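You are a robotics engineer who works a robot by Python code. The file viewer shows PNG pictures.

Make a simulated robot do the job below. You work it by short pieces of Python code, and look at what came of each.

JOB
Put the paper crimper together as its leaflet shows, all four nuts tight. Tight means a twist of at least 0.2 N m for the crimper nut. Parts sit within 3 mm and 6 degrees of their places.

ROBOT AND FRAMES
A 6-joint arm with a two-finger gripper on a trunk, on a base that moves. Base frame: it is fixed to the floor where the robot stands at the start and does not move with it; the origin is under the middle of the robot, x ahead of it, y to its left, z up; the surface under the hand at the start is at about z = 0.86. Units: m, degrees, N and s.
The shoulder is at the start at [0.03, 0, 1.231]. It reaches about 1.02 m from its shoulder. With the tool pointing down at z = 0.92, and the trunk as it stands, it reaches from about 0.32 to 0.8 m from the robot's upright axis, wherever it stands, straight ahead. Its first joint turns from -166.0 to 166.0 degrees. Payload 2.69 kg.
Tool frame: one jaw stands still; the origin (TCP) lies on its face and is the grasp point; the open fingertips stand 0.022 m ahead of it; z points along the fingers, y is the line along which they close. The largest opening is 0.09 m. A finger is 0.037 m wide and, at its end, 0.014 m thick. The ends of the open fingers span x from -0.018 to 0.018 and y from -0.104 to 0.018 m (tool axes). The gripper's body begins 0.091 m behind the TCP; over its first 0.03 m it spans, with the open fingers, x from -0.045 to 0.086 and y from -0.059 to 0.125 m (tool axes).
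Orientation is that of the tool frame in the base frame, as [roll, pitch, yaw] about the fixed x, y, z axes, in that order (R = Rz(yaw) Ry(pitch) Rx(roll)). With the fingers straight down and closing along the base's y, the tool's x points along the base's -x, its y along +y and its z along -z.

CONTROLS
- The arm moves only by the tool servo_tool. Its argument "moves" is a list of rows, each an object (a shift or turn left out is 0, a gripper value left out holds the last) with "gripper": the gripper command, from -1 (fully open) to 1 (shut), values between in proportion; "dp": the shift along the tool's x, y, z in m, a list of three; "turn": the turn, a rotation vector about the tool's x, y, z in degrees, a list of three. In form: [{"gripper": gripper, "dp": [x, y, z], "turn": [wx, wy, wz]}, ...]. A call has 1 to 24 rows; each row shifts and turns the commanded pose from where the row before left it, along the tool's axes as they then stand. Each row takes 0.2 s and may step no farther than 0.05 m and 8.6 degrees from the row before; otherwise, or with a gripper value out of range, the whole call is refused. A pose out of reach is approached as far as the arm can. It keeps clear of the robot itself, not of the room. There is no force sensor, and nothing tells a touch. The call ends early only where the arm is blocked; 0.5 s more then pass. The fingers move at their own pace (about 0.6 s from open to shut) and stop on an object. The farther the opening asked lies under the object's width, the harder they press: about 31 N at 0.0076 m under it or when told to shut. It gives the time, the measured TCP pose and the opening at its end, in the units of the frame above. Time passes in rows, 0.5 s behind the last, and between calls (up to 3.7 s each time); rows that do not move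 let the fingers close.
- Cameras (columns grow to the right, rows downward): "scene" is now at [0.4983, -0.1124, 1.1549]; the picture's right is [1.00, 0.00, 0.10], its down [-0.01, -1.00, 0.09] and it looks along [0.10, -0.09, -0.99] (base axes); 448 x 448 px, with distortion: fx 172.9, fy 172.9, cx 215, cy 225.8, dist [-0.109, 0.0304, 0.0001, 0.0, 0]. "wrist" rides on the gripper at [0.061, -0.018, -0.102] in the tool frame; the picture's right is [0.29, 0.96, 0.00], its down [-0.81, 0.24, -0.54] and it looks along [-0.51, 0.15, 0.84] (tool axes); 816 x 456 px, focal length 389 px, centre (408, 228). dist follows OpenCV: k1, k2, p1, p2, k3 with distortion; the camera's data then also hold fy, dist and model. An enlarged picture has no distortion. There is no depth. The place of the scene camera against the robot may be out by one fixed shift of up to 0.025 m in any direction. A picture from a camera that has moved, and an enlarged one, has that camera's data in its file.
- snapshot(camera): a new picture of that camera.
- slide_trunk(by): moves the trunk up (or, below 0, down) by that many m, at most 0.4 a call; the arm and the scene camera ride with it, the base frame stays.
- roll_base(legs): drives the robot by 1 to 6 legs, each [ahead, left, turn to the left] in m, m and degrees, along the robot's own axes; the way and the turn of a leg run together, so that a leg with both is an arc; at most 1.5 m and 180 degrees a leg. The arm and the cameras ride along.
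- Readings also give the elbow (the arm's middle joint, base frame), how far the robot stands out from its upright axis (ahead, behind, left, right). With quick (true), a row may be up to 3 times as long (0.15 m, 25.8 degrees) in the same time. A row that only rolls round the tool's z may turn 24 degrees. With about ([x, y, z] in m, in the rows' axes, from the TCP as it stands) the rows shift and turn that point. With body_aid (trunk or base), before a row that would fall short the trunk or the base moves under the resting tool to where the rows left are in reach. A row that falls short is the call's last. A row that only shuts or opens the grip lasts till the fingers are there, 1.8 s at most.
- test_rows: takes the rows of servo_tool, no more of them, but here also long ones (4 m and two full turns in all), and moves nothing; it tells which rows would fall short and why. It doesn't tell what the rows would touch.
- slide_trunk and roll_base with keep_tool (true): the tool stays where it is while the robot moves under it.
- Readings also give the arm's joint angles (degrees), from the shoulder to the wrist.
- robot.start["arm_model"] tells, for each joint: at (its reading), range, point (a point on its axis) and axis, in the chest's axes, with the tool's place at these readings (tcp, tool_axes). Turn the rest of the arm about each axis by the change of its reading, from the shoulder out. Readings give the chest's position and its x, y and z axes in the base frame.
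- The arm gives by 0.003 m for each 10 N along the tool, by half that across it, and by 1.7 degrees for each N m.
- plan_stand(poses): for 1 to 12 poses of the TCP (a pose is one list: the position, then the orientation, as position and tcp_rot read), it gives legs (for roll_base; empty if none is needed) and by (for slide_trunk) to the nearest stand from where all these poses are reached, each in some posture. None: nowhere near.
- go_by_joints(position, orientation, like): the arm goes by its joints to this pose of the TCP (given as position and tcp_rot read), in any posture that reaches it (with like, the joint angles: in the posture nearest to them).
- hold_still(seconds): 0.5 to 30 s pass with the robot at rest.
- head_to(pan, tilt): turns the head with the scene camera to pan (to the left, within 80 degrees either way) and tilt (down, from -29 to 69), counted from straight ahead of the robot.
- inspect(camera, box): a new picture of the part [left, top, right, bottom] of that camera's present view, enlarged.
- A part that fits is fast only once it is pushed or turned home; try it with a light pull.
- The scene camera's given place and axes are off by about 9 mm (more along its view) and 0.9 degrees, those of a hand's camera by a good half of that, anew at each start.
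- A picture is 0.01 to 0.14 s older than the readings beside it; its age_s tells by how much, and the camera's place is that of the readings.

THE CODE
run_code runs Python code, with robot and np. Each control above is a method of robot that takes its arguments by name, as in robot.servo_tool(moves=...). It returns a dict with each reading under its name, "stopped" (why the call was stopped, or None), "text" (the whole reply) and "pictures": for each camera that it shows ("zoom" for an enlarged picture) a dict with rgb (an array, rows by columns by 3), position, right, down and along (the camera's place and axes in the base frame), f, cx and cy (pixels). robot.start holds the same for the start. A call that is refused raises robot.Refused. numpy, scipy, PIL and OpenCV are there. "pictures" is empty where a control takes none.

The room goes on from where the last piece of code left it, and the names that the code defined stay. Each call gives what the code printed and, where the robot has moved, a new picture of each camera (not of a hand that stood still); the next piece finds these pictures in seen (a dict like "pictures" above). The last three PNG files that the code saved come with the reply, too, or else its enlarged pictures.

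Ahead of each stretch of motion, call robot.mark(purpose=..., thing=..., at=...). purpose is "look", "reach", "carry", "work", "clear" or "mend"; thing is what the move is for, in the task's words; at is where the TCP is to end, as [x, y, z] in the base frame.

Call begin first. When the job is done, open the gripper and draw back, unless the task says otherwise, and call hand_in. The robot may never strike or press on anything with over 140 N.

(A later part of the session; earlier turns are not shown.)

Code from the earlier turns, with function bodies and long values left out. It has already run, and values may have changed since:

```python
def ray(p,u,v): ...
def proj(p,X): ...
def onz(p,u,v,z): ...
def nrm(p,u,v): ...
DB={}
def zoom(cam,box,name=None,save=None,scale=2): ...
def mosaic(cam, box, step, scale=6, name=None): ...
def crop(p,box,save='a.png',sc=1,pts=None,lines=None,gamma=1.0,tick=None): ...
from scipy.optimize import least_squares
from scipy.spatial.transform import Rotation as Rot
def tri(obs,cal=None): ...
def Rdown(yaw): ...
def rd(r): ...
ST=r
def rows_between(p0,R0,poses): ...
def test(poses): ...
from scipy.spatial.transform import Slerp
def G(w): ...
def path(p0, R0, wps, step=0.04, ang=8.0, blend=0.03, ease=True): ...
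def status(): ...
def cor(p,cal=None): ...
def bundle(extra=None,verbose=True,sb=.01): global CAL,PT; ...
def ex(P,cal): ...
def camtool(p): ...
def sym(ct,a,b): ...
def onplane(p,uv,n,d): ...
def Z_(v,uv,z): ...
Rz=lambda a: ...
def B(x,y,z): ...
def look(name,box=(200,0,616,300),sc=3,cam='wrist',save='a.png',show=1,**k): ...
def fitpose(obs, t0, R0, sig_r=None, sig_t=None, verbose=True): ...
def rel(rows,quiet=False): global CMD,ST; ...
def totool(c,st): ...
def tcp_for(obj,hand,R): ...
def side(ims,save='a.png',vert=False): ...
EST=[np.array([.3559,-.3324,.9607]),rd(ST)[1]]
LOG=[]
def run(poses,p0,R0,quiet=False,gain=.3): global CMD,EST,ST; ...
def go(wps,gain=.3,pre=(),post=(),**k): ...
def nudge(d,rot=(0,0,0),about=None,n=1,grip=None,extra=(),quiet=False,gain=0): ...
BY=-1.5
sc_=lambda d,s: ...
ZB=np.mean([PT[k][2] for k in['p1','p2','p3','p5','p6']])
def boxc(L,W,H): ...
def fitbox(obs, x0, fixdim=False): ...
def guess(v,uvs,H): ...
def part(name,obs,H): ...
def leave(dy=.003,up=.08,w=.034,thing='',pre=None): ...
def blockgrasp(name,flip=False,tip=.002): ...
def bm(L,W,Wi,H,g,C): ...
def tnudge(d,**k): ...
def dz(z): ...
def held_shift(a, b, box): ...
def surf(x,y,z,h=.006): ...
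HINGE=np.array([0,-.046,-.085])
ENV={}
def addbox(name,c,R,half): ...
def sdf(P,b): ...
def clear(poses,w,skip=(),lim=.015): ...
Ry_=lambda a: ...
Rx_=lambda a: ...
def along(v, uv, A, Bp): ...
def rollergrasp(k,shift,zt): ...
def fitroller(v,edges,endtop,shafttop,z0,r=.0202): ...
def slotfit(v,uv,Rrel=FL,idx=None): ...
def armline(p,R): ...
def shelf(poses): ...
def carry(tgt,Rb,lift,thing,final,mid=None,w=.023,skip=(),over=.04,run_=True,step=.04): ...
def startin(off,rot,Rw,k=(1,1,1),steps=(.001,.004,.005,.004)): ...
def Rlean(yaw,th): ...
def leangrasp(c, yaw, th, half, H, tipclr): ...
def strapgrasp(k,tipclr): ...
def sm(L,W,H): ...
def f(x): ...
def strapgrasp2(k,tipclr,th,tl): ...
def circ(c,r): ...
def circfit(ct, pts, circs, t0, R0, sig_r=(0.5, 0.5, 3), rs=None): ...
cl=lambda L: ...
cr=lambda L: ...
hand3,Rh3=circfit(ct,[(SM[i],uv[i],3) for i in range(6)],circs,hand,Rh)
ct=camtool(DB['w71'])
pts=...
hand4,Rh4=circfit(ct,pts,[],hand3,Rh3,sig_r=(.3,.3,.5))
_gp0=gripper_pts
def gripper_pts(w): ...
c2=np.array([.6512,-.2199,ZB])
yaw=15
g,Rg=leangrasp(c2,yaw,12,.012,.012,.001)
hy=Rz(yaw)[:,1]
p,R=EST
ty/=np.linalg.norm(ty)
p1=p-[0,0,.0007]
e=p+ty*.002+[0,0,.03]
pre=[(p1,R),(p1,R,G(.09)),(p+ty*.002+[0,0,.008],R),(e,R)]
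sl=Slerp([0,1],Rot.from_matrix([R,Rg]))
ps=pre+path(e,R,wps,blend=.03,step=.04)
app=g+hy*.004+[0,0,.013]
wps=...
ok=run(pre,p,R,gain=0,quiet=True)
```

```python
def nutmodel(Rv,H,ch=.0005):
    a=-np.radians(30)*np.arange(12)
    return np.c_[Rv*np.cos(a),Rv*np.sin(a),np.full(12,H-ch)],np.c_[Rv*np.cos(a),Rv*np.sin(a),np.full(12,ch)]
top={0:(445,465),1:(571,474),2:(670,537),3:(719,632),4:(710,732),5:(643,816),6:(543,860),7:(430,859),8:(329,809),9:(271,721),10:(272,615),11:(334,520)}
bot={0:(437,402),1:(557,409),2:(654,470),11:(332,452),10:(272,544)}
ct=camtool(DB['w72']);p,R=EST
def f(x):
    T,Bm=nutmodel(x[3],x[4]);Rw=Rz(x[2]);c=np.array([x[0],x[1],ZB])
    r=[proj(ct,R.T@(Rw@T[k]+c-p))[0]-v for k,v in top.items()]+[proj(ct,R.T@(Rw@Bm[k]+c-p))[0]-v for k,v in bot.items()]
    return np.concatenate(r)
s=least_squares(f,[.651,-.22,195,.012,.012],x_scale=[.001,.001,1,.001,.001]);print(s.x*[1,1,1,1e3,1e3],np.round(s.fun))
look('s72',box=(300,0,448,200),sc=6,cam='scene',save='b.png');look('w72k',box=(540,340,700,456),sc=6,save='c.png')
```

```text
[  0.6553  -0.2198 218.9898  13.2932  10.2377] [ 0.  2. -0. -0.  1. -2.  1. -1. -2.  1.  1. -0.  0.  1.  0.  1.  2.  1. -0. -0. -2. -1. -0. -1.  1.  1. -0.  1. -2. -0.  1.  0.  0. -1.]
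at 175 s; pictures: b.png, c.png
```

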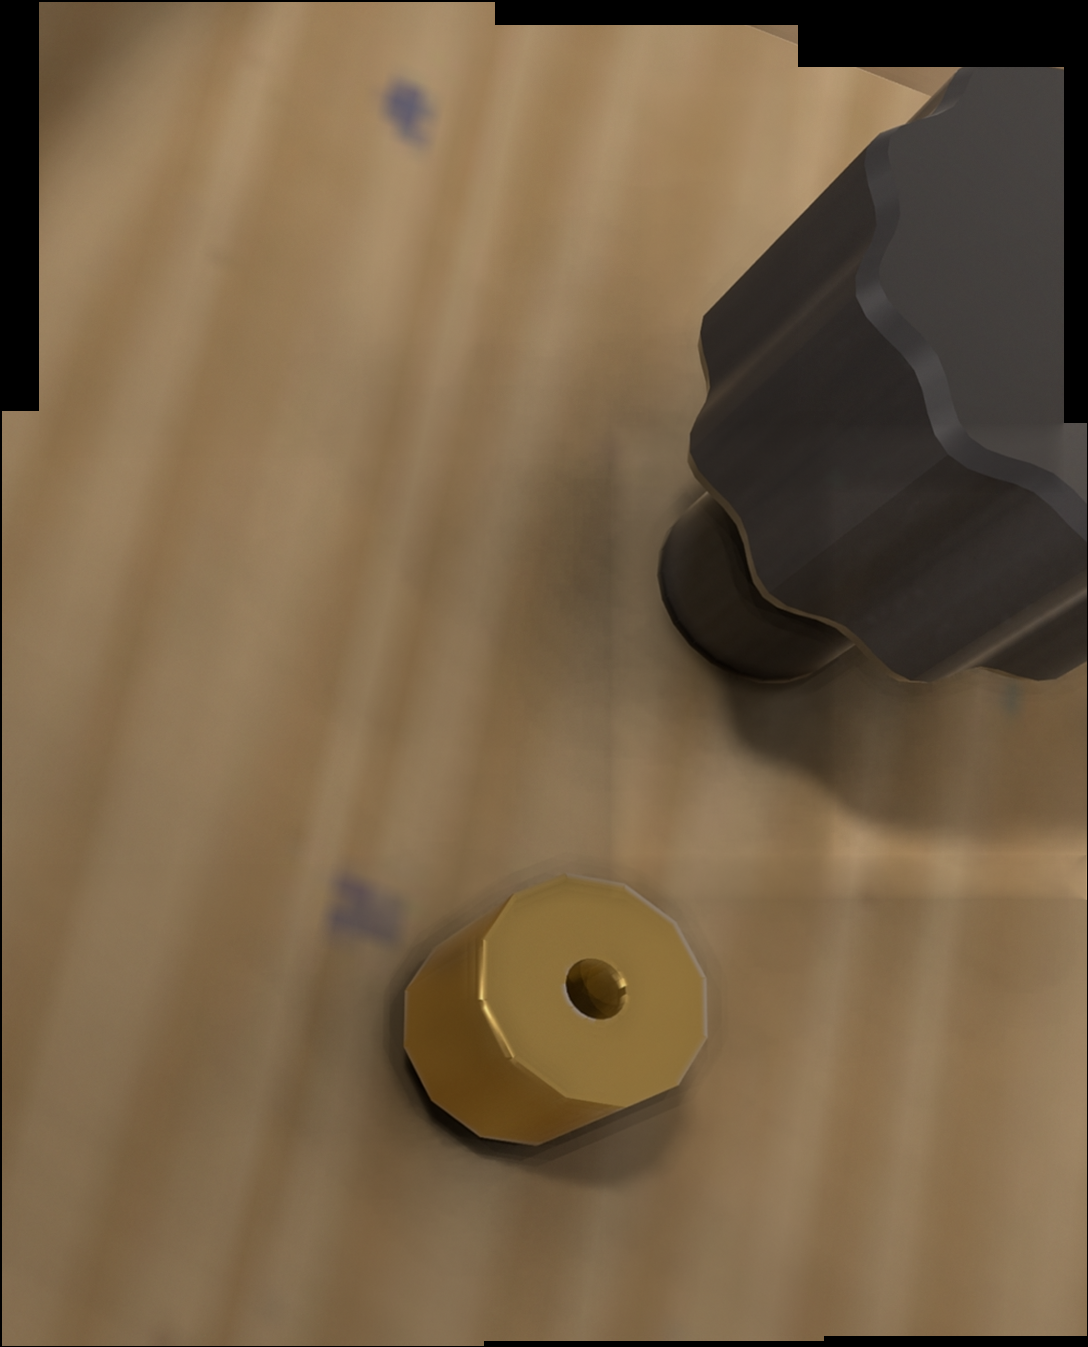

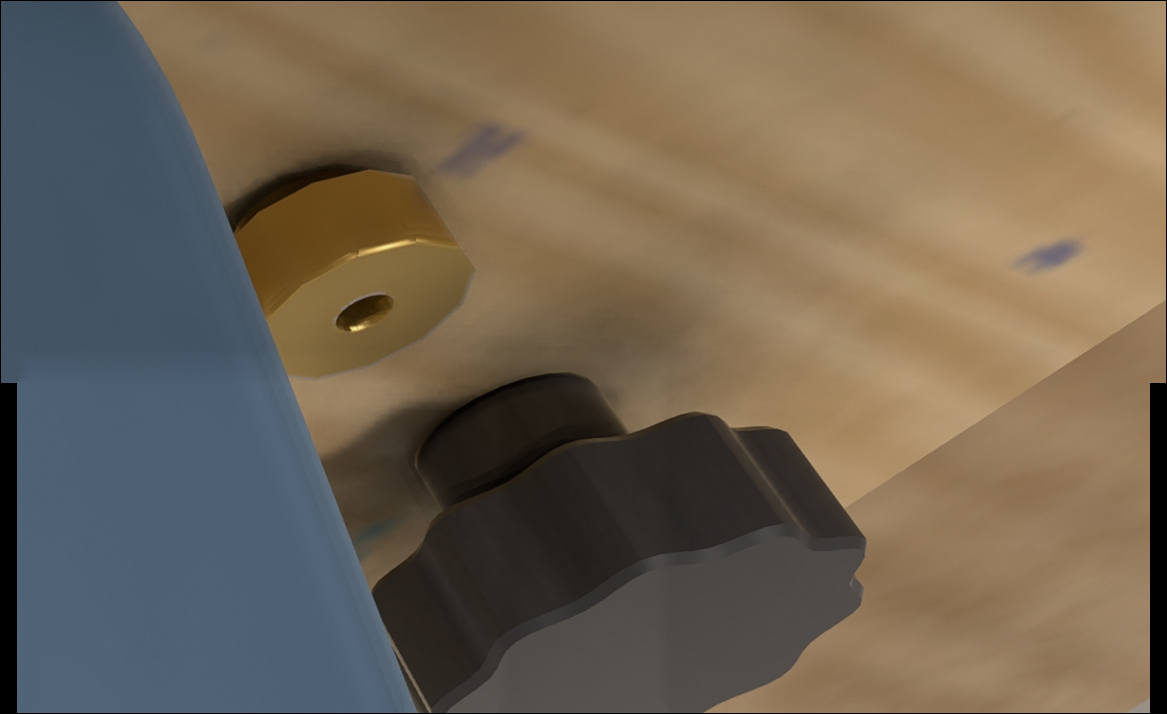

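```python
cs=cor('s72');cw=cor('w72k')
ts_={0:(483,941),1:(512,896),2:(566,875),3:(625,885),4:(678,923),5:(706,977),6:(707,1037),7:(679,1085),8:(624,1106),9:(566,1096),10:(510,1057),11:(481,1000)}
bs_={0:(405,992),11:(405,1048),10:(433,1101),9:(481,1137),8:(539,1145)}
tw_={0:(358,252),1:(415,238),2:(460,246),3:(475,270),4:(461,306)}
bw_={0:(313,183),1:(372,170),2:(415,177)}
def nutfit(c,top,bot,x0):
    def f(x):
        T,Bm=nutmodel(x[3],x[4]);Rw=Rz(x[2]);o=np.array([x[0],x[1],ZB])
        return np.concatenate([proj(c,Rw@T[k]+o)[0]-v for k,v in top.items()]+[proj(c,Rw@Bm[k]+o)[0]-v for k,v in bot.items()])
    s=min([least_squares(f,[x0[0],x0[1],a,.013,.01],x_scale=[.001,.001,1,.001,.001],bounds=([-9,-9,-720,.005,.002],[9,9,720,.02,.03])) for a in(0,90,180,270)],key=lambda s:s.cost)
    print(s.x*[1,1,1,1e3,1e3],np.round(s.fun));return s.x
nutfit(cs,ts_,bs_,(.72,-.01));nutfit(cw,tw_,bw_,(.72,-.01))
print(tri([('s72',(597,989)),('w72k',(365,312))]))
print(cs['position'],cw['position'])
look('s72n1',box=(30,100,104,170),sc=6,cam='scene',save='b.png',show=2)
```

```text
[  0.724   -0.007  172.0774  13.2787  10.0863] [ 0. -1.  2. -2. -1. -1. -1. -1. -3. -1. -1.  1. -0.  1. -1.  0.  2.  1. -0.  2.  3.  1.  2.  1.  1. -1. -0. -1. -1. -1.  0. -0. -2.  0.]
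[   0.7241   -0.0076 -129.5256   13.547     9.7217] [-1.  0.  1.  1. -0. -0.  1.  0. -0. -1.  1. -0. -0. -0. -0.  0.]
[ 0.7241 -0.0068  0.8799]
[ 0.6231 -0.0991  0.9749] [ 0.5977 -0.2579  1.0018]
at 175 s; pictures: b.png
```

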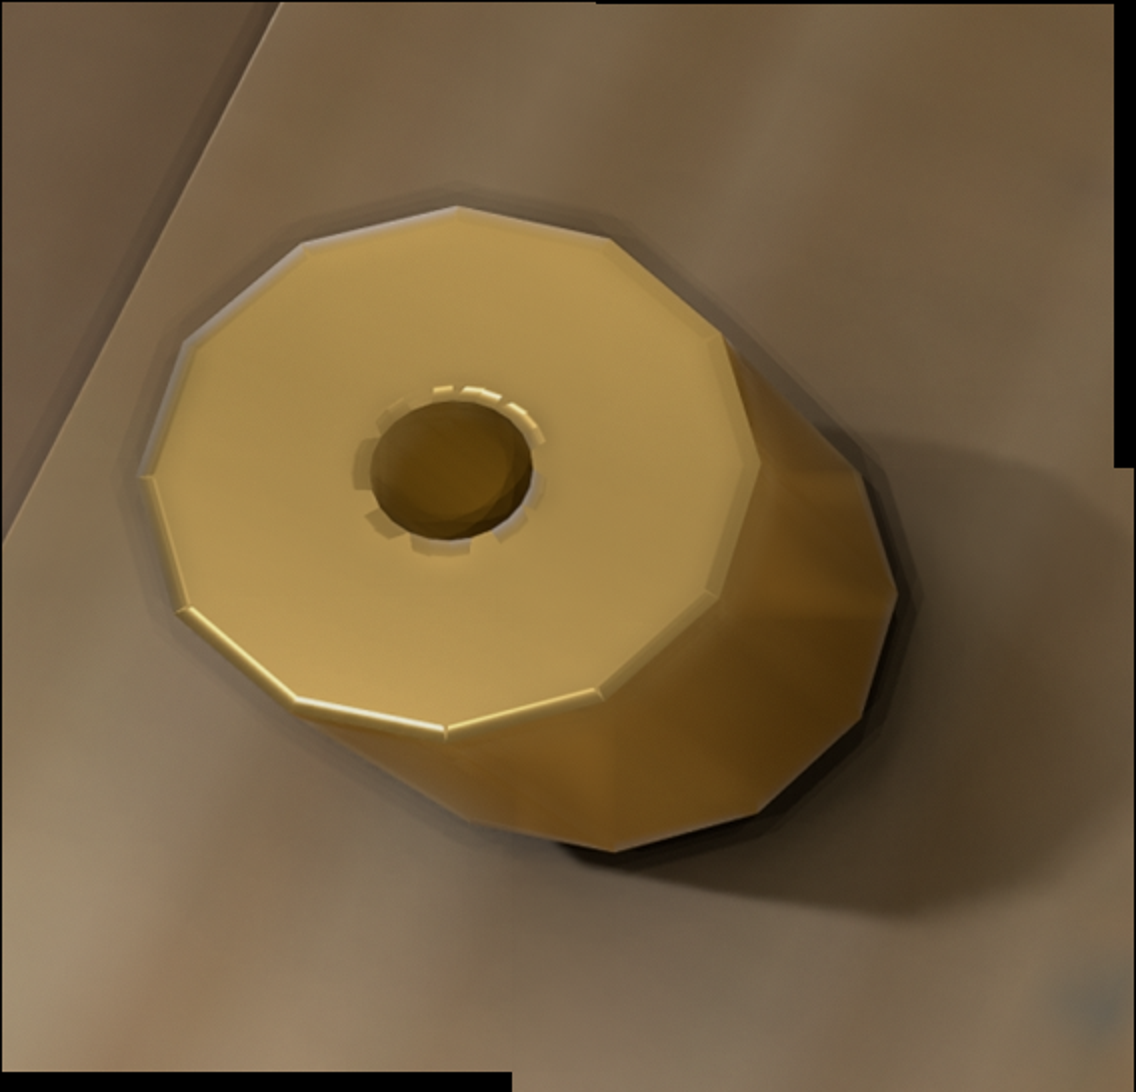

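```python
NT,NB=nutmodel(.01346,.010)
def nutpose(v,top,bot,R=None,sig=(.5,.5,30),quiet=False):
    R=EST[1] if R is None else R
    ct=camtool(DB[v]);M=[NT[k] for k in top]+[NB[k] for k in bot];uv=list(top.values())+list(bot.values())
    best=None
    for a in range(0,360,30):
        R0=R.T@Rz(a);t0=np.array([0,-.016,.025]);e=proj(ct,np.array(M)@R0.T+t0)-uv;e=((e-e.mean(0))**2).sum()
        if best is None or e<best[0]: best=(e,R0)
    R0=best[1]
    def res(x):
        Rr=R0@Rot.from_rotvec(x[3:]).as_matrix()
        return np.r_[((proj(ct,np.array(M)@Rr.T+x[:3])-uv)/1.5).ravel(),x[3:]/np.radians(sig)]
    s=least_squares(res,[0,-.016,.025,0,0,0],x_scale=.001,loss='soft_l1',f_scale=2)
    Rn=R0@Rot.from_rotvec(s.x[3:]).as_matrix()
    print('nut in tool',np.round(s.x[:3]*1e3,2),'world rpy',np.round(Rot.from_matrix(R@Rn).as_euler('xyz',degrees=True),2),'rms',np.round(np.sqrt((s.fun[:-3]**2).mean())*1.5,1))
    return s.x[:3],Rn
tn,Rn=nutpose('w72',top,bot)
p,R=EST;print(p+R@tn,rd(ST)[0]+rd(ST)[1]@tn)
def nutgrasp(c,yaw,th=13,tipclr=.0008,half=.013):
    # c: centre of the nut's underside
    t=np.radians(th);dF=.0225*np.cos(t);h=(dF+tipclr-.0096)*np.tan(t)
    return np.array(c)+[0,0,tipclr+dF]+Rz(yaw)@[0,half-h,0],Rlean(yaw,th)
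g,Rg=nutgrasp(p+R@tn,24);print(g,Rg.T@(p+R@tn-g))
for w in(.026,.030,.034): print(w,clear([(g,Rg)],w,skip=('bench','n2'),lim=.02))
```

```text
nut in tool [ -5.   -22.38  32.76] world rpy [  -0.04   -0.55 -141.01] rms 1.0
[ 0.6558 -0.2195  0.8696] [ 0.6544 -0.2186  0.87  ]
[ 0.6517 -0.2104  0.8923] [ 0.     -0.0148  0.0199]
0.026 board-fixed 0.3@0; board-moving 0.4@0; R1cradle-fixed 12.4@0; R1cradle-moving 17.9@0
0.03 board-moving -0.7@0; board-fixed 0.3@0; R1cradle-fixed 12.4@0
0.034 board-moving -1.7@0; board-fixed 0.3@0; R1cradle-fixed 12.4@0
at 175 s; pictures: none, as the robot has not moved
```

```python
c=p+R@tn;c[2]=.8700
g,Rg=nutgrasp(c,24,13,.0009);hy=Rz(24)[:,1]
sl=Slerp([0,1],Rot.from_matrix([R,Rg]))
ps=[(g+hy*.002+[0,0,.008],sl(.7).as_matrix(),G(.030)),(g+hy*.001+[0,0,.002],Rg),(g,Rg),(g,Rg,1)]
run(ps,p,R,gain=0)
m=look('w73',box=(290,90,470,270),sc=6,save='a.png',show=1)
```

```text
t 176.0 p [ 0.6512 -0.2084  0.8949] rot [167.1, -0.2, -155.8] open 0.0244 J [21.9, 66.6, 0.0, 66.4, 10.5, 56.5, -52.6]
  err mm [-0.5  2.   2.1] deg [-0.17  0.14  0.2 ]
at 176 s; pictures: scene, wrist, a.png
```

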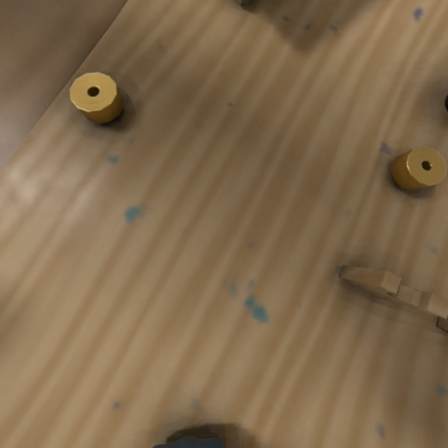

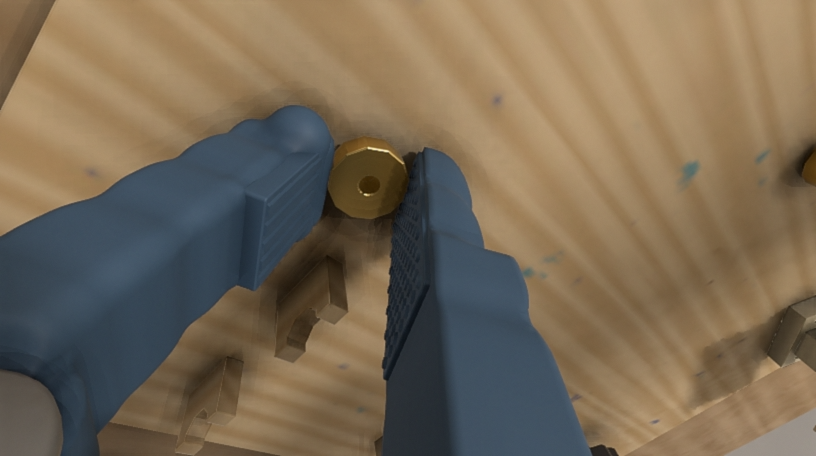

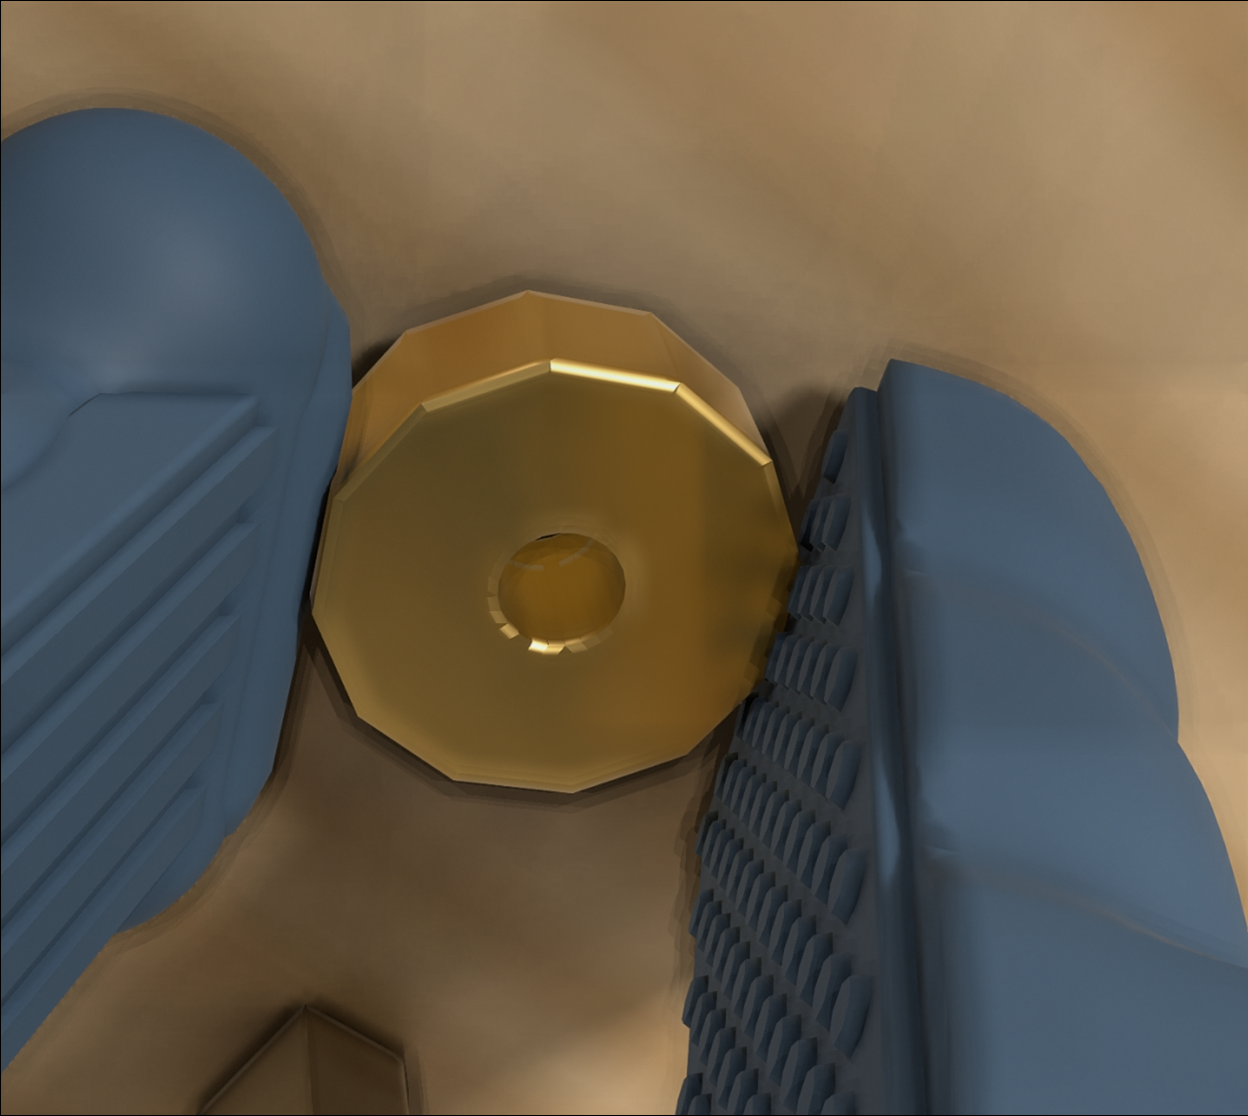

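```python
top={0:(550,358),1:(680,383),2:(772,461),5:(688,754),6:(574,793),7:(453,780),8:(358,716),9:(311,610),10:(335,498),11:(421,404)}
bot={0:(529,290),1:(651,312),2:(739,386),11:(406,330)}
hand,Rh=nutpose('w73',top,bot,sig=(2,2,30))
def tipinfo(hand,Rh,w):
    th=np.arcsin((.046-w)/.097);ti=np.array([0,-w,-.085+.097*np.cos(th)]);to=ti+[0,-.014*np.cos(th),.014*np.sin(th)]
    for n,q in(('fixed tip',[0,0,.0225]),('moving edge',ti),('moving heel',to)): 
        v=Rh.T@(np.array(q)-hand);print(n,'r %.1f h %.1f'%(np.hypot(v[0],v[1])*1e3,v[2]*1e3),end='; ')
    print()
tipinfo(hand,Rh,.0244)
```

```text
nut in tool [  1.   -13.42  21.84] world rpy [   0.19   -0.23 -139.33] rms 1.2
fixed tip r 13.2 h 2.4; moving edge r 13.5 h 9.4; moving heel r 26.1 h 3.3;
at 176 s; pictures: none, as the robot has not moved
```

```python
robot.mark(purpose='mend',thing='first nut',at=EST[0].tolist())
nudge([0,0,0],grip=G(.0268))
m=look('w74',box=(290,90,470,270),sc=6,save='a.png',show=1)
```

```text
t 177.0 p [ 0.651  -0.208   0.8944] rot [167.0, -0.2, -155.6] open 0.0263 J [21.9, 66.8, 0.0, 66.2, 10.6, 56.9, -52.8]
  err mm [-0.7  2.4  1.6] deg [-0.08  0.18  0.4 ]
at 177 s; pictures: scene, wrist, a.png
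```

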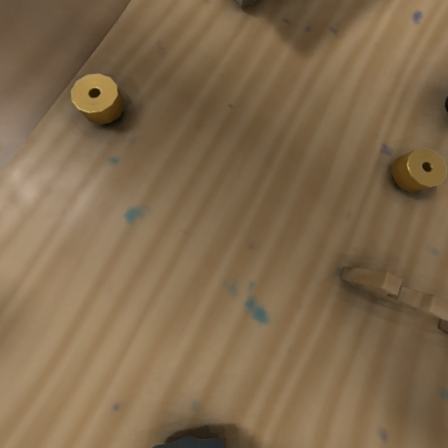

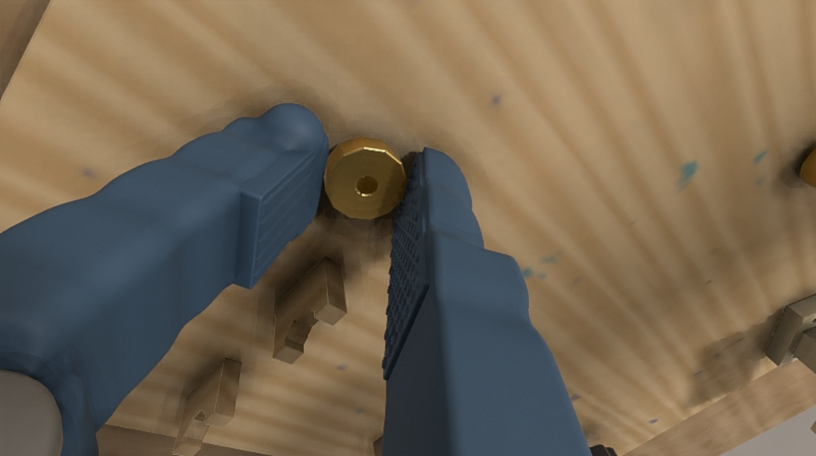

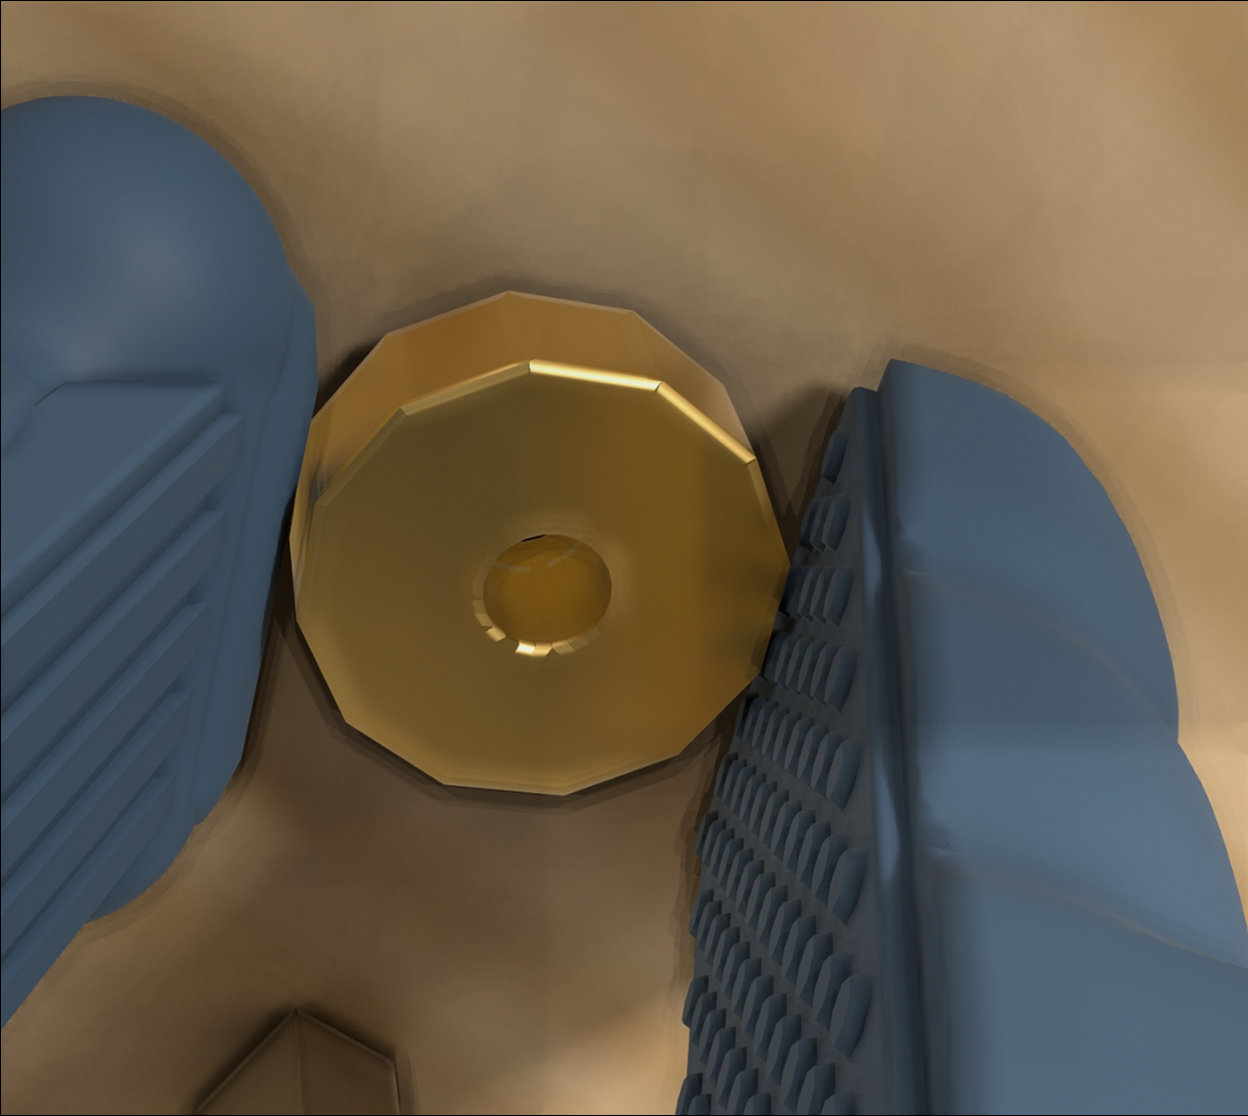

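```python
top={0:(529,360),1:(661,382),2:(756,459),5:(678,755),6:(565,795),7:(443,784),8:(346,722),9:(296,617),10:(314,503),11:(399,407)}
bot={0:(509,291),1:(633,310),2:(723,383),11:(385,334)}
t74,R74=nutpose('w74',top,bot,sig=(.5,.5,30));tipinfo(t74,R74,.0263)
E=np.array([l[0] for l in LOG])*1e3;print(len(E),np.round(E.mean(0),2),np.round(np.median(np.abs(E),0)*1.48,2));print(np.round(E[:,2],1))
for k in DB:
    if k[0]=='w' and 'st' in DB[k] and rd(DB[k]['st'])[0][2]<.9: print(k,DB[k]['st']['position'],DB[k]['st']['tcp_rot'],DB[k]['st']['opening'])
```

```text
nut in tool [  0.99 -14.16  21.14] world rpy [   0.07   -0.18 -138.13] rms 1.1
fixed tip r 14.1 h 1.9; moving edge r 14.4 h 8.1; moving heel r 27.1 h 2.2; 
80 [-1.04 -0.82  1.29] [0.79 1.24 1.06]
[ 0.5  1.2  0.   0.2  0.3  1.2  1.7  1.  -0.2  0.7 -0.3  0.8  0.6 -0.6  0.1  0.1 -0.2  1.1  0.1  1.6 -0.9 -0.8  0.4 -0.6  0.5  0.1  0.3 -0.8  0.9
 -0.7 90.7  0.8  0.3 -1.  -2.7 -0.8 -0.1 -0.3  0.7 -0.8  0.6 -0.3 -0.1  1.2  0.3 -0.8  2.4  0.7 -1.3  0.8  0.3 -0.5  1.   0.7  1.9  2.7 -0.7 -0.3
 -1.   3.7 -0.8 -1.9 -0.3 -0.3 -1.4 -0.8 -0.9 -1.5 -0.2  1.2  0.3 -0.2  0.7 -0.7 -0.4 -0.6  0.1  0.5  2.1  1.6]
w13 [0.6632, 0.1355, 0.8986] [180.0, 0.1, 153.7] 0.0363
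w14 [0.6635, 0.1331, 0.8947] [-179.9, 0.0, 153.7] 0.0231
w18 [0.7713, -0.2802, 0.8985] [179.9, -10.9, -78.4] 0.0356
w18f [0.7713, -0.2802, 0.8985] [179.9, -10.9, -78.4] 0.0356
w19 [0.7734, -0.2784, 0.8978] [179.8, -10.9, -78.4] 0.0225
w22 [0.6845, -0.1363, 0.8981] [179.8, -0.2, -93.5] 0.0499
w22f [0.6845, -0.1363, 0.8981] [179.8, -0.2, -93.5] 0.0499
w23 [0.6885, -0.138, 0.8941] [180.0, -0.1, -92.8] 0.0376
w36 [0.7546, -0.1453, 0.8962] [-179.9, 0.0, -93.7] 0.0497
w37 [0.7591, -0.1459, 0.8955] [-179.8, 0.1, -93.3] 0.0377
w40 [0.5961, -0.12, 0.8965] [-180.0, 0.0, -95.6] 0.0336
w41 [0.5982, -0.1205, 0.8968] [-180.0, 0.1, -96.2] 0.0219
w46 [0.5804, -0.0489, 0.8963] [179.8, 0.2, 87.4] 0.0316
w47 [0.5774, -0.0512, 0.896] [180.0, 0.1, 87.4] 0.022
w52 [0.6407, -0.2771, 0.8964] [163.1, 0.1, 123.6] 0.0307
w53 [0.6397, -0.2773, 0.8936] [163.0, 0.0, 124.3] 0.0208
w56 [0.6168, -0.1539, 0.8972] [163.3, 0.0, 174.8] 0.03
w56f [0.6168, -0.1539, 0.8972] [163.3, 0.0, 174.8] 0.03
w57 [0.6165, -0.1575, 0.8942] [162.8, 0.0, 174.5] 0.0208
w60 [0.5845, 0.0025, 0.8949] [169.4, 0.1, 85.6] 0.0898
w61 [0.5816, 0.003, 0.8941] [169.8, 0.0, 85.2] 0.0776
w68 [0.7454, -0.2962, 0.8981] [168.2, 3.9, 87.9] 0.0773
w73 [0.6512, -0.2084, 0.8949] [167.1, -0.2, -155.8] 0.0244
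w74 [0.651, -0.208, 0.8944] [167.0, -0.2, -155.6] 0.0263
at 177 s; pictures: none, as the robot has not moved
```

```python
nudge(hy*.0015,extra=[(np.zeros(3),),(np.zeros(3),1)])
m=look('w75',box=(290,90,470,270),sc=6,save='a.png',show=1)
```

```text
t 178.0 p [ 0.6508 -0.2092  0.8932] rot [167.1, -0.1, -155.6] open 0.025 J [21.8, 66.6, 0.0, 66.7, 10.5, 56.4, -52.8]
  err mm [-0.3 -0.2  0.4] deg [-0.13  0.05  0.4 ]
at 178 s; pictures: scene, wrist, a.png
```

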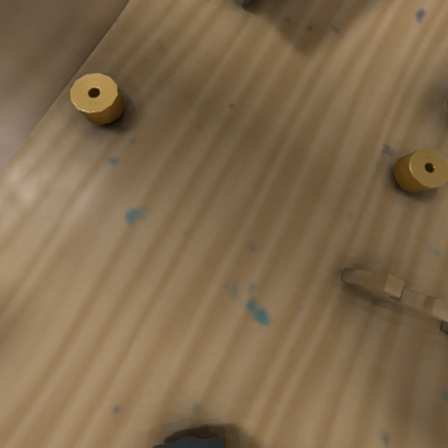

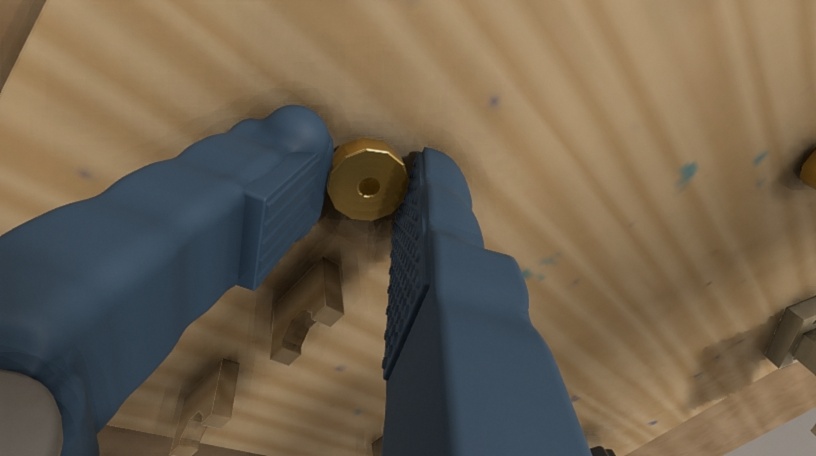

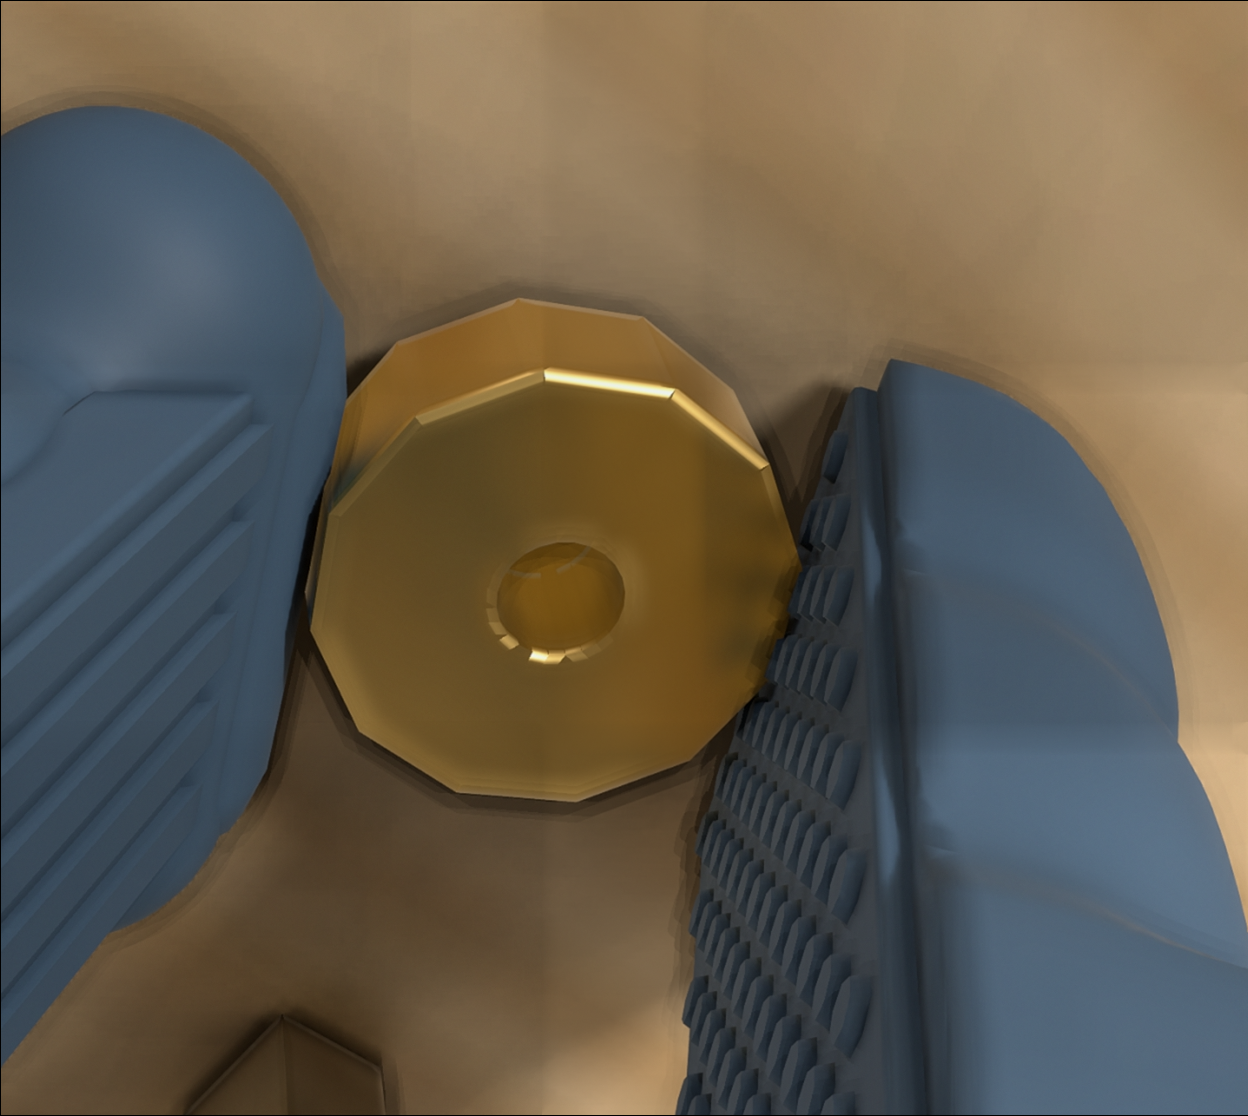

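```python
top={0:(544,368),1:(675,389),2:(769,465),5:(691,762),6:(578,802),7:(456,792),8:(359,731),9:(310,626),10:(328,513),11:(414,417)}
bot={0:(519,298),1:(643,316),2:(733,388),11:(395,342)}
hand,Rh=nutpose('w75',top,bot,sig=(.5,.5,30));tipinfo(hand,Rh,.025)
am=robot.start['arm_model'];print(am)
```

```text
nut in tool [  0.95 -13.51  20.72] world rpy [   0.91   -0.36 -138.06] rms 1.4
fixed tip r 13.6 h 1.5; moving edge r 13.8 h 7.9; moving heel r 26.4 h 1.7; 
{'at': [25.44, 23.75, 0.0, 109.18, 0.04, 46.99, -25.47], 'range': [[-164.0, 164.0], [-84.0, 118.0], [0.0, 0.0], [2.0, 147.0], [-164.0, 164.0], [-115.0, 115.0], [-172.0, 172.0]], 'point': [[0.0272, 0.0011, -0.1724], [0.0268, 0.0013, 0.0007], [0.0707, -0.0196, 0.1123], [0.206, -0.084, 0.3566], [0.3097, -0.1333, 0.3043], [0.4785, -0.2136, 0.1315], [0.4788, -0.2137, 0.0615]], 'axis': [[0.0026, -0.0011, -1.0], [0.4296, 0.903, 0.0002], [0.0, 0.0, 0.0], [0.4296, 0.903, 0.0002], [0.663, -0.3153, -0.679], [0.43, 0.9028, 0.0006], [0.0041, -0.0013, -1.0]], 'slides': [False, False, False, False, False, False, False], 'tcp': [0.4795, -0.2139, -0.1065], 'tool_axes': [[-1.0, 0.0, -0.0041], [0.0, 1.0, -0.0013], [0.0041, -0.0013, -1.0]]}
at 178 s; pictures: none, as the robot has not moved
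```

```python
hand,Rh=nutpose('w75',top,bot,sig=(1,1,30));tipinfo(hand,Rh,.025)
JI=[0,1,3,4,5,6]
AP=np.array(am['point']);AA=np.array(am['axis']);A0=np.array(am['at']);RNG=np.array(am['range'])[JI]
def fk(q,st=None):
    st=st or ST
    p=np.array(am['tcp']);R=np.array(am['tool_axes']).T
    for j,a in list(zip(JI,q))[::-1]:
        Rj=Rot.from_rotvec(AA[j]/np.linalg.norm(AA[j])*np.radians(a-A0[j])).as_matrix();p=AP[j]+Rj@(p-AP[j]);R=Rj@R
    C=np.array(st['chest axes']).T
    return np.array(st['chest position'])+C@p,C@R
def qnow(): return np.array(ST['joint angles'])[JI]
def ik(p,R,q0):
    def r(q):
        pp,RR=fk(q);return np.r_[(pp-p)*1e3,np.degrees(Rot.from_matrix(RR@R.T).as_rotvec())]
    s=least_squares(r,q0);return s.x,np.abs(s.fun).max()
print(fk(qnow())[0],rd(ST)[0])
RODS={'LN':(-.029,.08),'LF':(.029,.08),'RN':(-.029,-.08),'RF':(.029,-.08)}
for k,(x,y) in RODS.items():
    q=np.array([35,30,120,0,30,0.]);out=[]
    for ys in(range(-30,181,15),range(-45,-241,-15)):
        q=np.array([35,30,120,0,30,0.])
        for yaw in ys:
            g,Rg=nutgrasp(B(x,y,.115),yaw);q,e=ik(g,Rg,q);out.append((yaw,*np.round(q[2:])))
    out.sort();print(k);print(np.array(out).T.astype(int))
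```

```text
nut in tool [  0.97 -13.53  20.68] world rpy [   1.08   -0.45 -138.11] rms 1.3
fixed tip r 13.6 h 1.6; moving edge r 13.8 h 7.8; moving heel r 26.3 h 1.6; 
[ 0.6475 -0.2078  0.8945] [ 0.6508 -0.2092  0.8932]
LN
[[-240 -225 -210 -195 -180 -165 -150 -135 -120 -105  -90  -75  -60  -45  -30  -15    0   15   30   45   60   75   90  105  120  135  150  165  180]
 [ 131  133  135  137  139  140  141  142  143  142  142  140  139  137  135  133  132  130  129  128  128  128  129  130  131  133  135  137  139]
 [ -20  -26  -31  -37  -43  -48  -51  -46   -4   44   51   49   44   38   32   26   21   16   10    5    0   -5  -10  -15  -20  -26  -31  -37  -43]
 [  32   29   25   22   18   14   10    6    3    5    9   13   17   21   25   28   31   34   36   37   37   37   36   34   32   29   25   22   18]
 [ 234  226  217  207  198  188  175  153   95   31    7   -6  -17  -26  -35  -44  -53  -62  -71  -80  -89  -99 -108 -117 -126 -134 -143 -153 -162]]
LF
[[-240 -225 -210 -195 -180 -165 -150 -135 -120 -105  -90  -75  -60  -45  -30  -15    0   15   30   45   60   75   90  105  120  135  150  165  180]
 [ 122  124  126  128  129  131  133  134  134  134  133  132  131  129  127  125  123  121  120  119  119  119  120  121  122  124  126  128  129]
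 [ -17  -21  -26  -30  -34  -36  -35  -28   -8   18   32   36   36   33   29   24   20   15   11    6    1   -3   -8  -12  -17  -21  -26  -30  -34]
 [  37   34   30   27   22   18   14   10    8    9   12   15   20   24   28   32   35   38   40   41   42   42   41   39   37   34   30   27   22]
 [ 234  224  213  203  191  178  162  139  103   61   31   11   -4  -16  -27  -37  -47  -57  -67  -77  -87  -97 -107 -117 -126 -136 -147 -157 -169]]
RN
[[-240 -225 -210 -195 -180 -165 -150 -135 -120 -105  -90  -75  -60  -45  -30  -15    0   15   30   45   60   75   90  105  120  135  150  165  180]
 [ 117  119  121  123  124  126  126  127  126  125  124  122  120  118  116  114  113  112  111  111  111  112  113  115  117  119  121  123  124]
 [ -21  -25  -28  -30  -29  -25  -15    2   18   27   30   29   27   24   20   16   12    8    4    0   -5   -9  -13  -17  -21  -25  -28  -30  -29]
 [  36   32   28   24   20   16   13   12   13   17   21   25   29   33   37   40   43   45   46   46   46   45   42   40   36   32   28   24   20]
 [ 216  205  193  180  164  145  118   86   54   30   12   -3  -16  -28  -39  -49  -60  -70  -81  -91 -102 -112 -123 -133 -144 -155 -167 -180 -196]]
RF
[[-240 -225 -210 -195 -180 -165 -150 -135 -120 -105  -90  -75  -60  -45  -30  -15    0   15   30   45   60   75   90  105  120  135  150  165  180]
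 [ 108  110  112  114  116  118  119  119  119  118  117  115  113  111  109  107  105  104  103  102  102  103  104  106  108  110  112  114  116]
 [ -18  -21  -24  -25  -25  -22  -14   -2   10   20   25   26   25   23   20   16   13    9    5    1   -3   -7  -11  -15  -18  -21  -24  -25  -25]
 [  41   37   33   29   24   21   17   16   17   19   23   27   32   36   40   44   47   49   50   51   51   49   47   45   41   37   33   29   24]
 [ 217  205  193  180  164  146  123   95   67   42   22    6   -8  -21  -33  -44  -55  -66  -77  -88  -99 -110 -121 -132 -143 -155 -167 -180 -196]]
at 178 s; pictures: none, as the robot has not moved
```

```python
def yawof(R): return np.degrees(np.arctan2(R[1,1],R[0,1]))-90
def Rhold(yaw,Rh):
    R0=Rh.T;return Rz(yaw-yawof(R0))@R0
def spin(R0,R1,y0,y1,u):
    # orientation at share u of the way, yaw going from y0 to y1 (any amount)
    A=Rz(-y0)@R0;Bq=Rz(-y1)@R1
    return Rz(y0+(y1-y0)*u)@Slerp([0,1],Rot.from_matrix([A,Bq]))(u).as_matrix()
ENV.pop('n2',None)
p,R=EST
Rb=Rhold(145,Rh);tgt=tcp_for(B(.029,-.08,.1215+.035),hand,Rb)
wps=[(p+[0,0,.025],R),(np.array([.60,-.24,.98]),spin(R,Rb,24,145,.3)),(np.array([.50,-.30,1.06]),spin(R,Rb,24,145,.7)),(tgt+[0,0,.008],Rb),(tgt,Rb)]
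ps=path(p,R,wps,blend=.03,step=.04)
print(clear(ps,.025,skip=('bench','board'),lim=.03),shelf(ps),len(ps));print(test(ps))
robot.mark(purpose='carry',thing='first nut',at=(tgt-[0,0,.037]).tolist())
go(wps,blend=.03,step=.04)
m=look('w76',box=(250,0,520,270),sc=5,save='a.png',show=1)
```

```text
R1cradle-fixed 17.3@0; R1cradle-moving 17.4@0 shelf 88@7 17
every row is in reach
t 181.9 p [ 0.4034 -0.3465  1.0557] rot [165.5, 0.2, -34.8] open 0.025 J [36.2, 30.7, 0.0, 111.4, -23.0, 39.8, -163.4]
  err mm [ 0.6  0.4 -0.2] deg [-0.22  0.28  0.22]
at 182 s; pictures: scene, wrist, a.png
```

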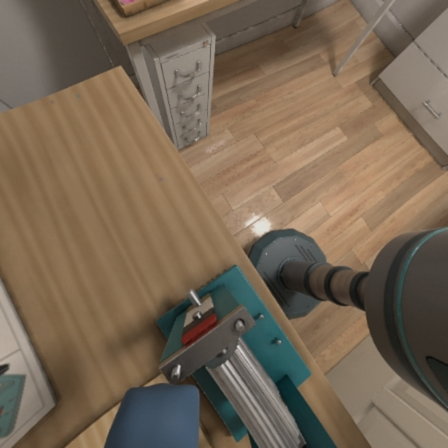

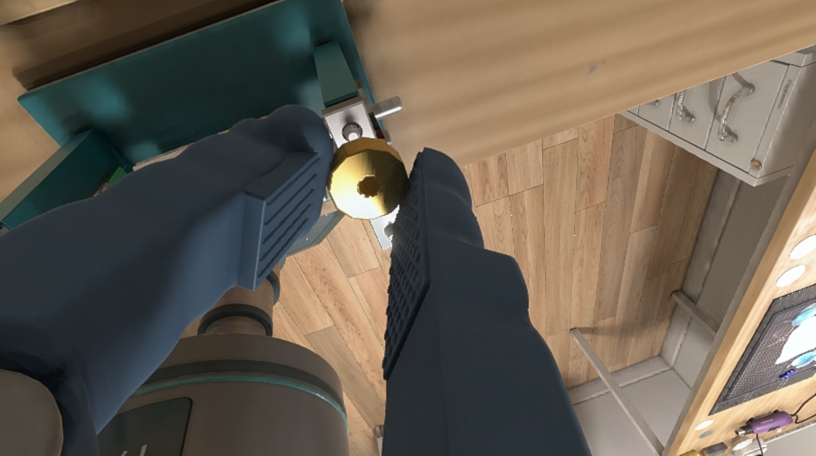

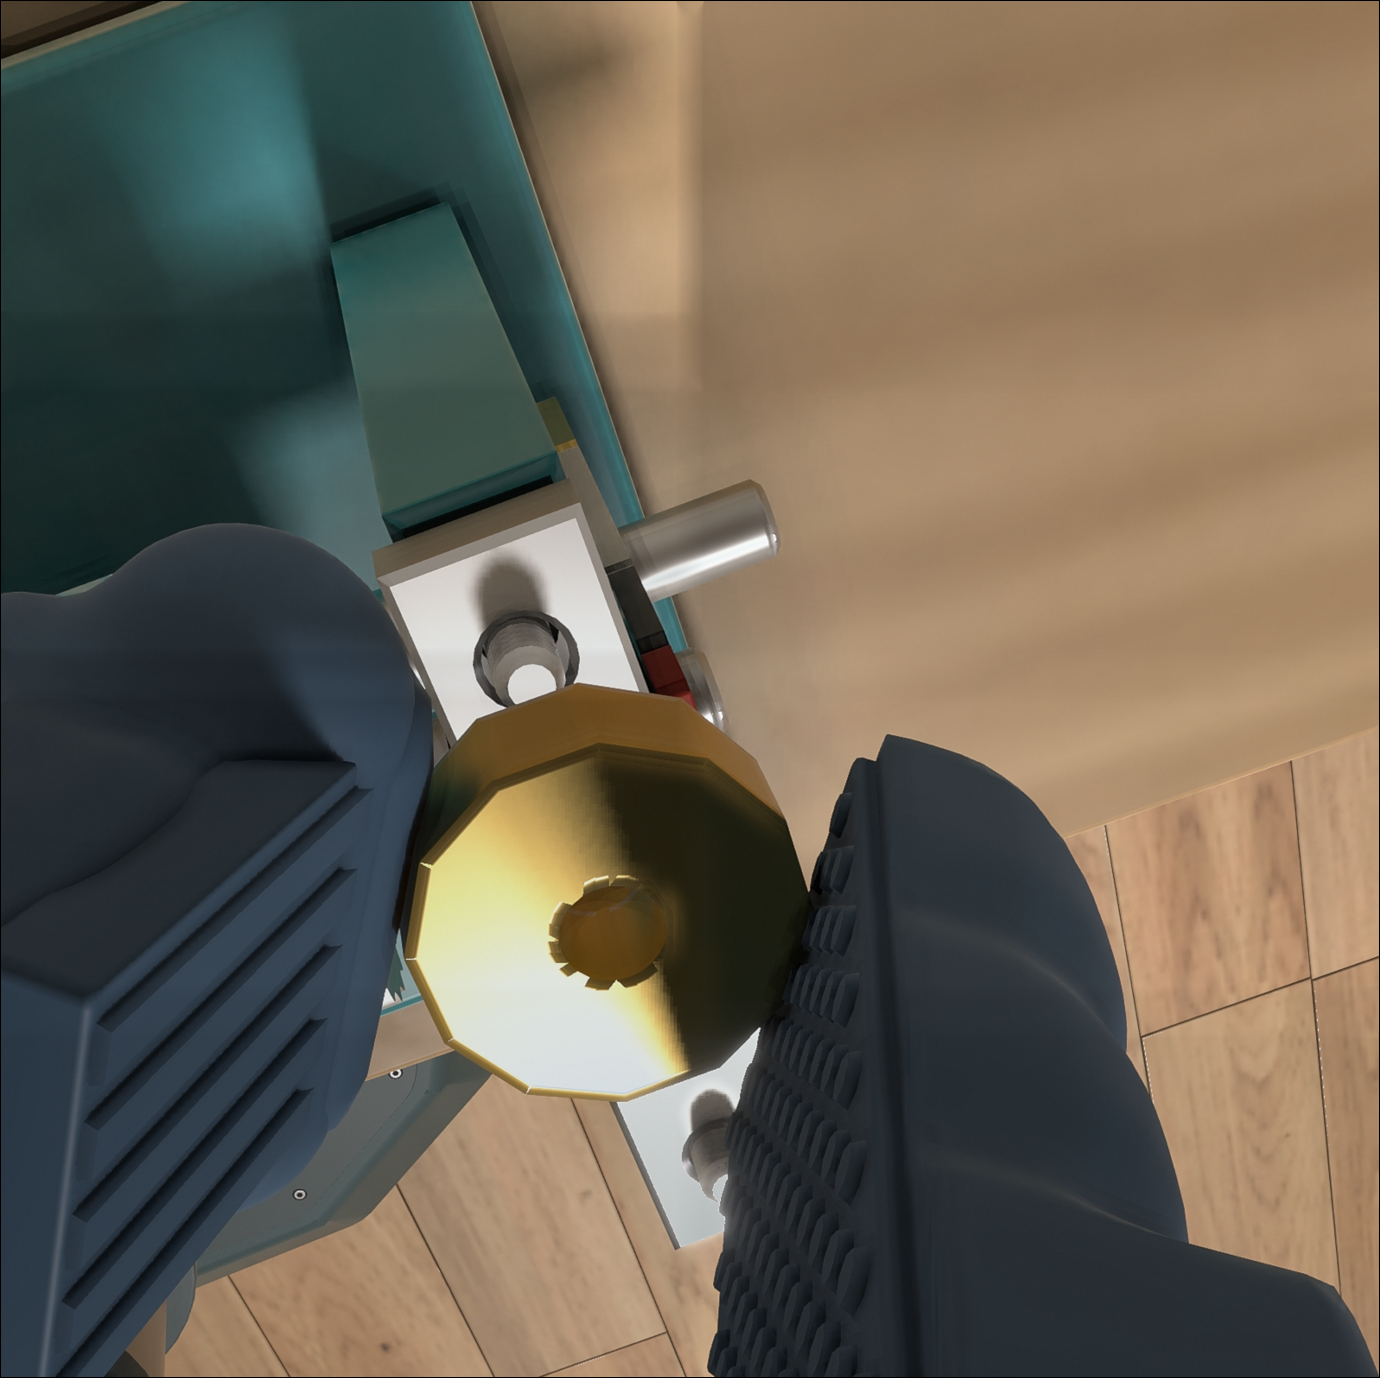

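```python
top={0:(600,744),1:(711,759),2:(788,821),5:(720,1069),6:(626,1101),7:(527,1093),8:(447,1043),9:(406,960),10:(421,863),11:(493,783)}
bot={0:(579,683),1:(681,698),11:(476,719)}
hand,Rh=nutpose('w76',top,bot,R=rd(ST)[1],sig=(1.5,1.5,30));tipinfo(hand,Rh,.025)
ct=camtool(DB['w76']);p,R=EST
# model: strap top centre at origin, crimper axes
pts=[((.04,.009,-.0008),(376,579),2),((.04,-.009,-.0008),(582,504),2),((.04,.009,-.0073),(373,551),2),((.04,-.009,-.0073),(568,479),2),((.029,0,0),(526,660),2),((-.04,.009,-.0008),(678,1249),2),((.04,.008,-.114),(331,243),4),((.04,-.008,-.114),(448,202),4)]
ts,Rs=circfit(ct,pts,[],R.T@(B(0,-.08,.114)-p),R.T@Rz(BY),sig_r=(.4,.4,.4))
print('strap top centre world',p+R@ts,'model',B(0,-.08,.114))
for h in(.006,.007,.008):
    P=onplane(ct,(533,686),Rs[:,2],Rs[:,2]@ts+h);print(h,Rs.T@(P-ts)*1e3,'from nut',R@(P-hand)*1e3)
look('s76',box=(150,280,290,400),sc=6,cam='scene',save='b.png',show=1.5)
```

```text
nut in tool [  0.95 -13.52  20.96] world rpy [  0.3   -0.43 -17.1 ] rms 0.9
fixed tip r 13.5 h 2.0; moving edge r 14.0 h 7.9; moving heel r 26.4 h 1.5; 
t [-24.98  -7.24  64.68] rot [ 0.21  0.81 -0.01] dr [] res [ 0.   0.2 -0.6 -0.6 -0.7  0.   1.  -1.1  0.7  1.3 -0.5 -0.3  0.   1.   0.2  0.3  0.5  2.  -0. ]
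strap top centre world [ 0.3773 -0.3397  0.9914] model [ 0.3792 -0.3401  0.99  ]
0.006 [29.5612  0.0574  6.    ] from nut [ -1.5099   0.5098 -34.3784]
0.007 [30.0165  0.0132  7.    ] from nut [ -1.069    0.4602 -33.3722]
0.008 [30.4719 -0.0309  8.    ] from nut [ -0.628    0.4106 -32.3661]
at 182 s; pictures: b.png
```

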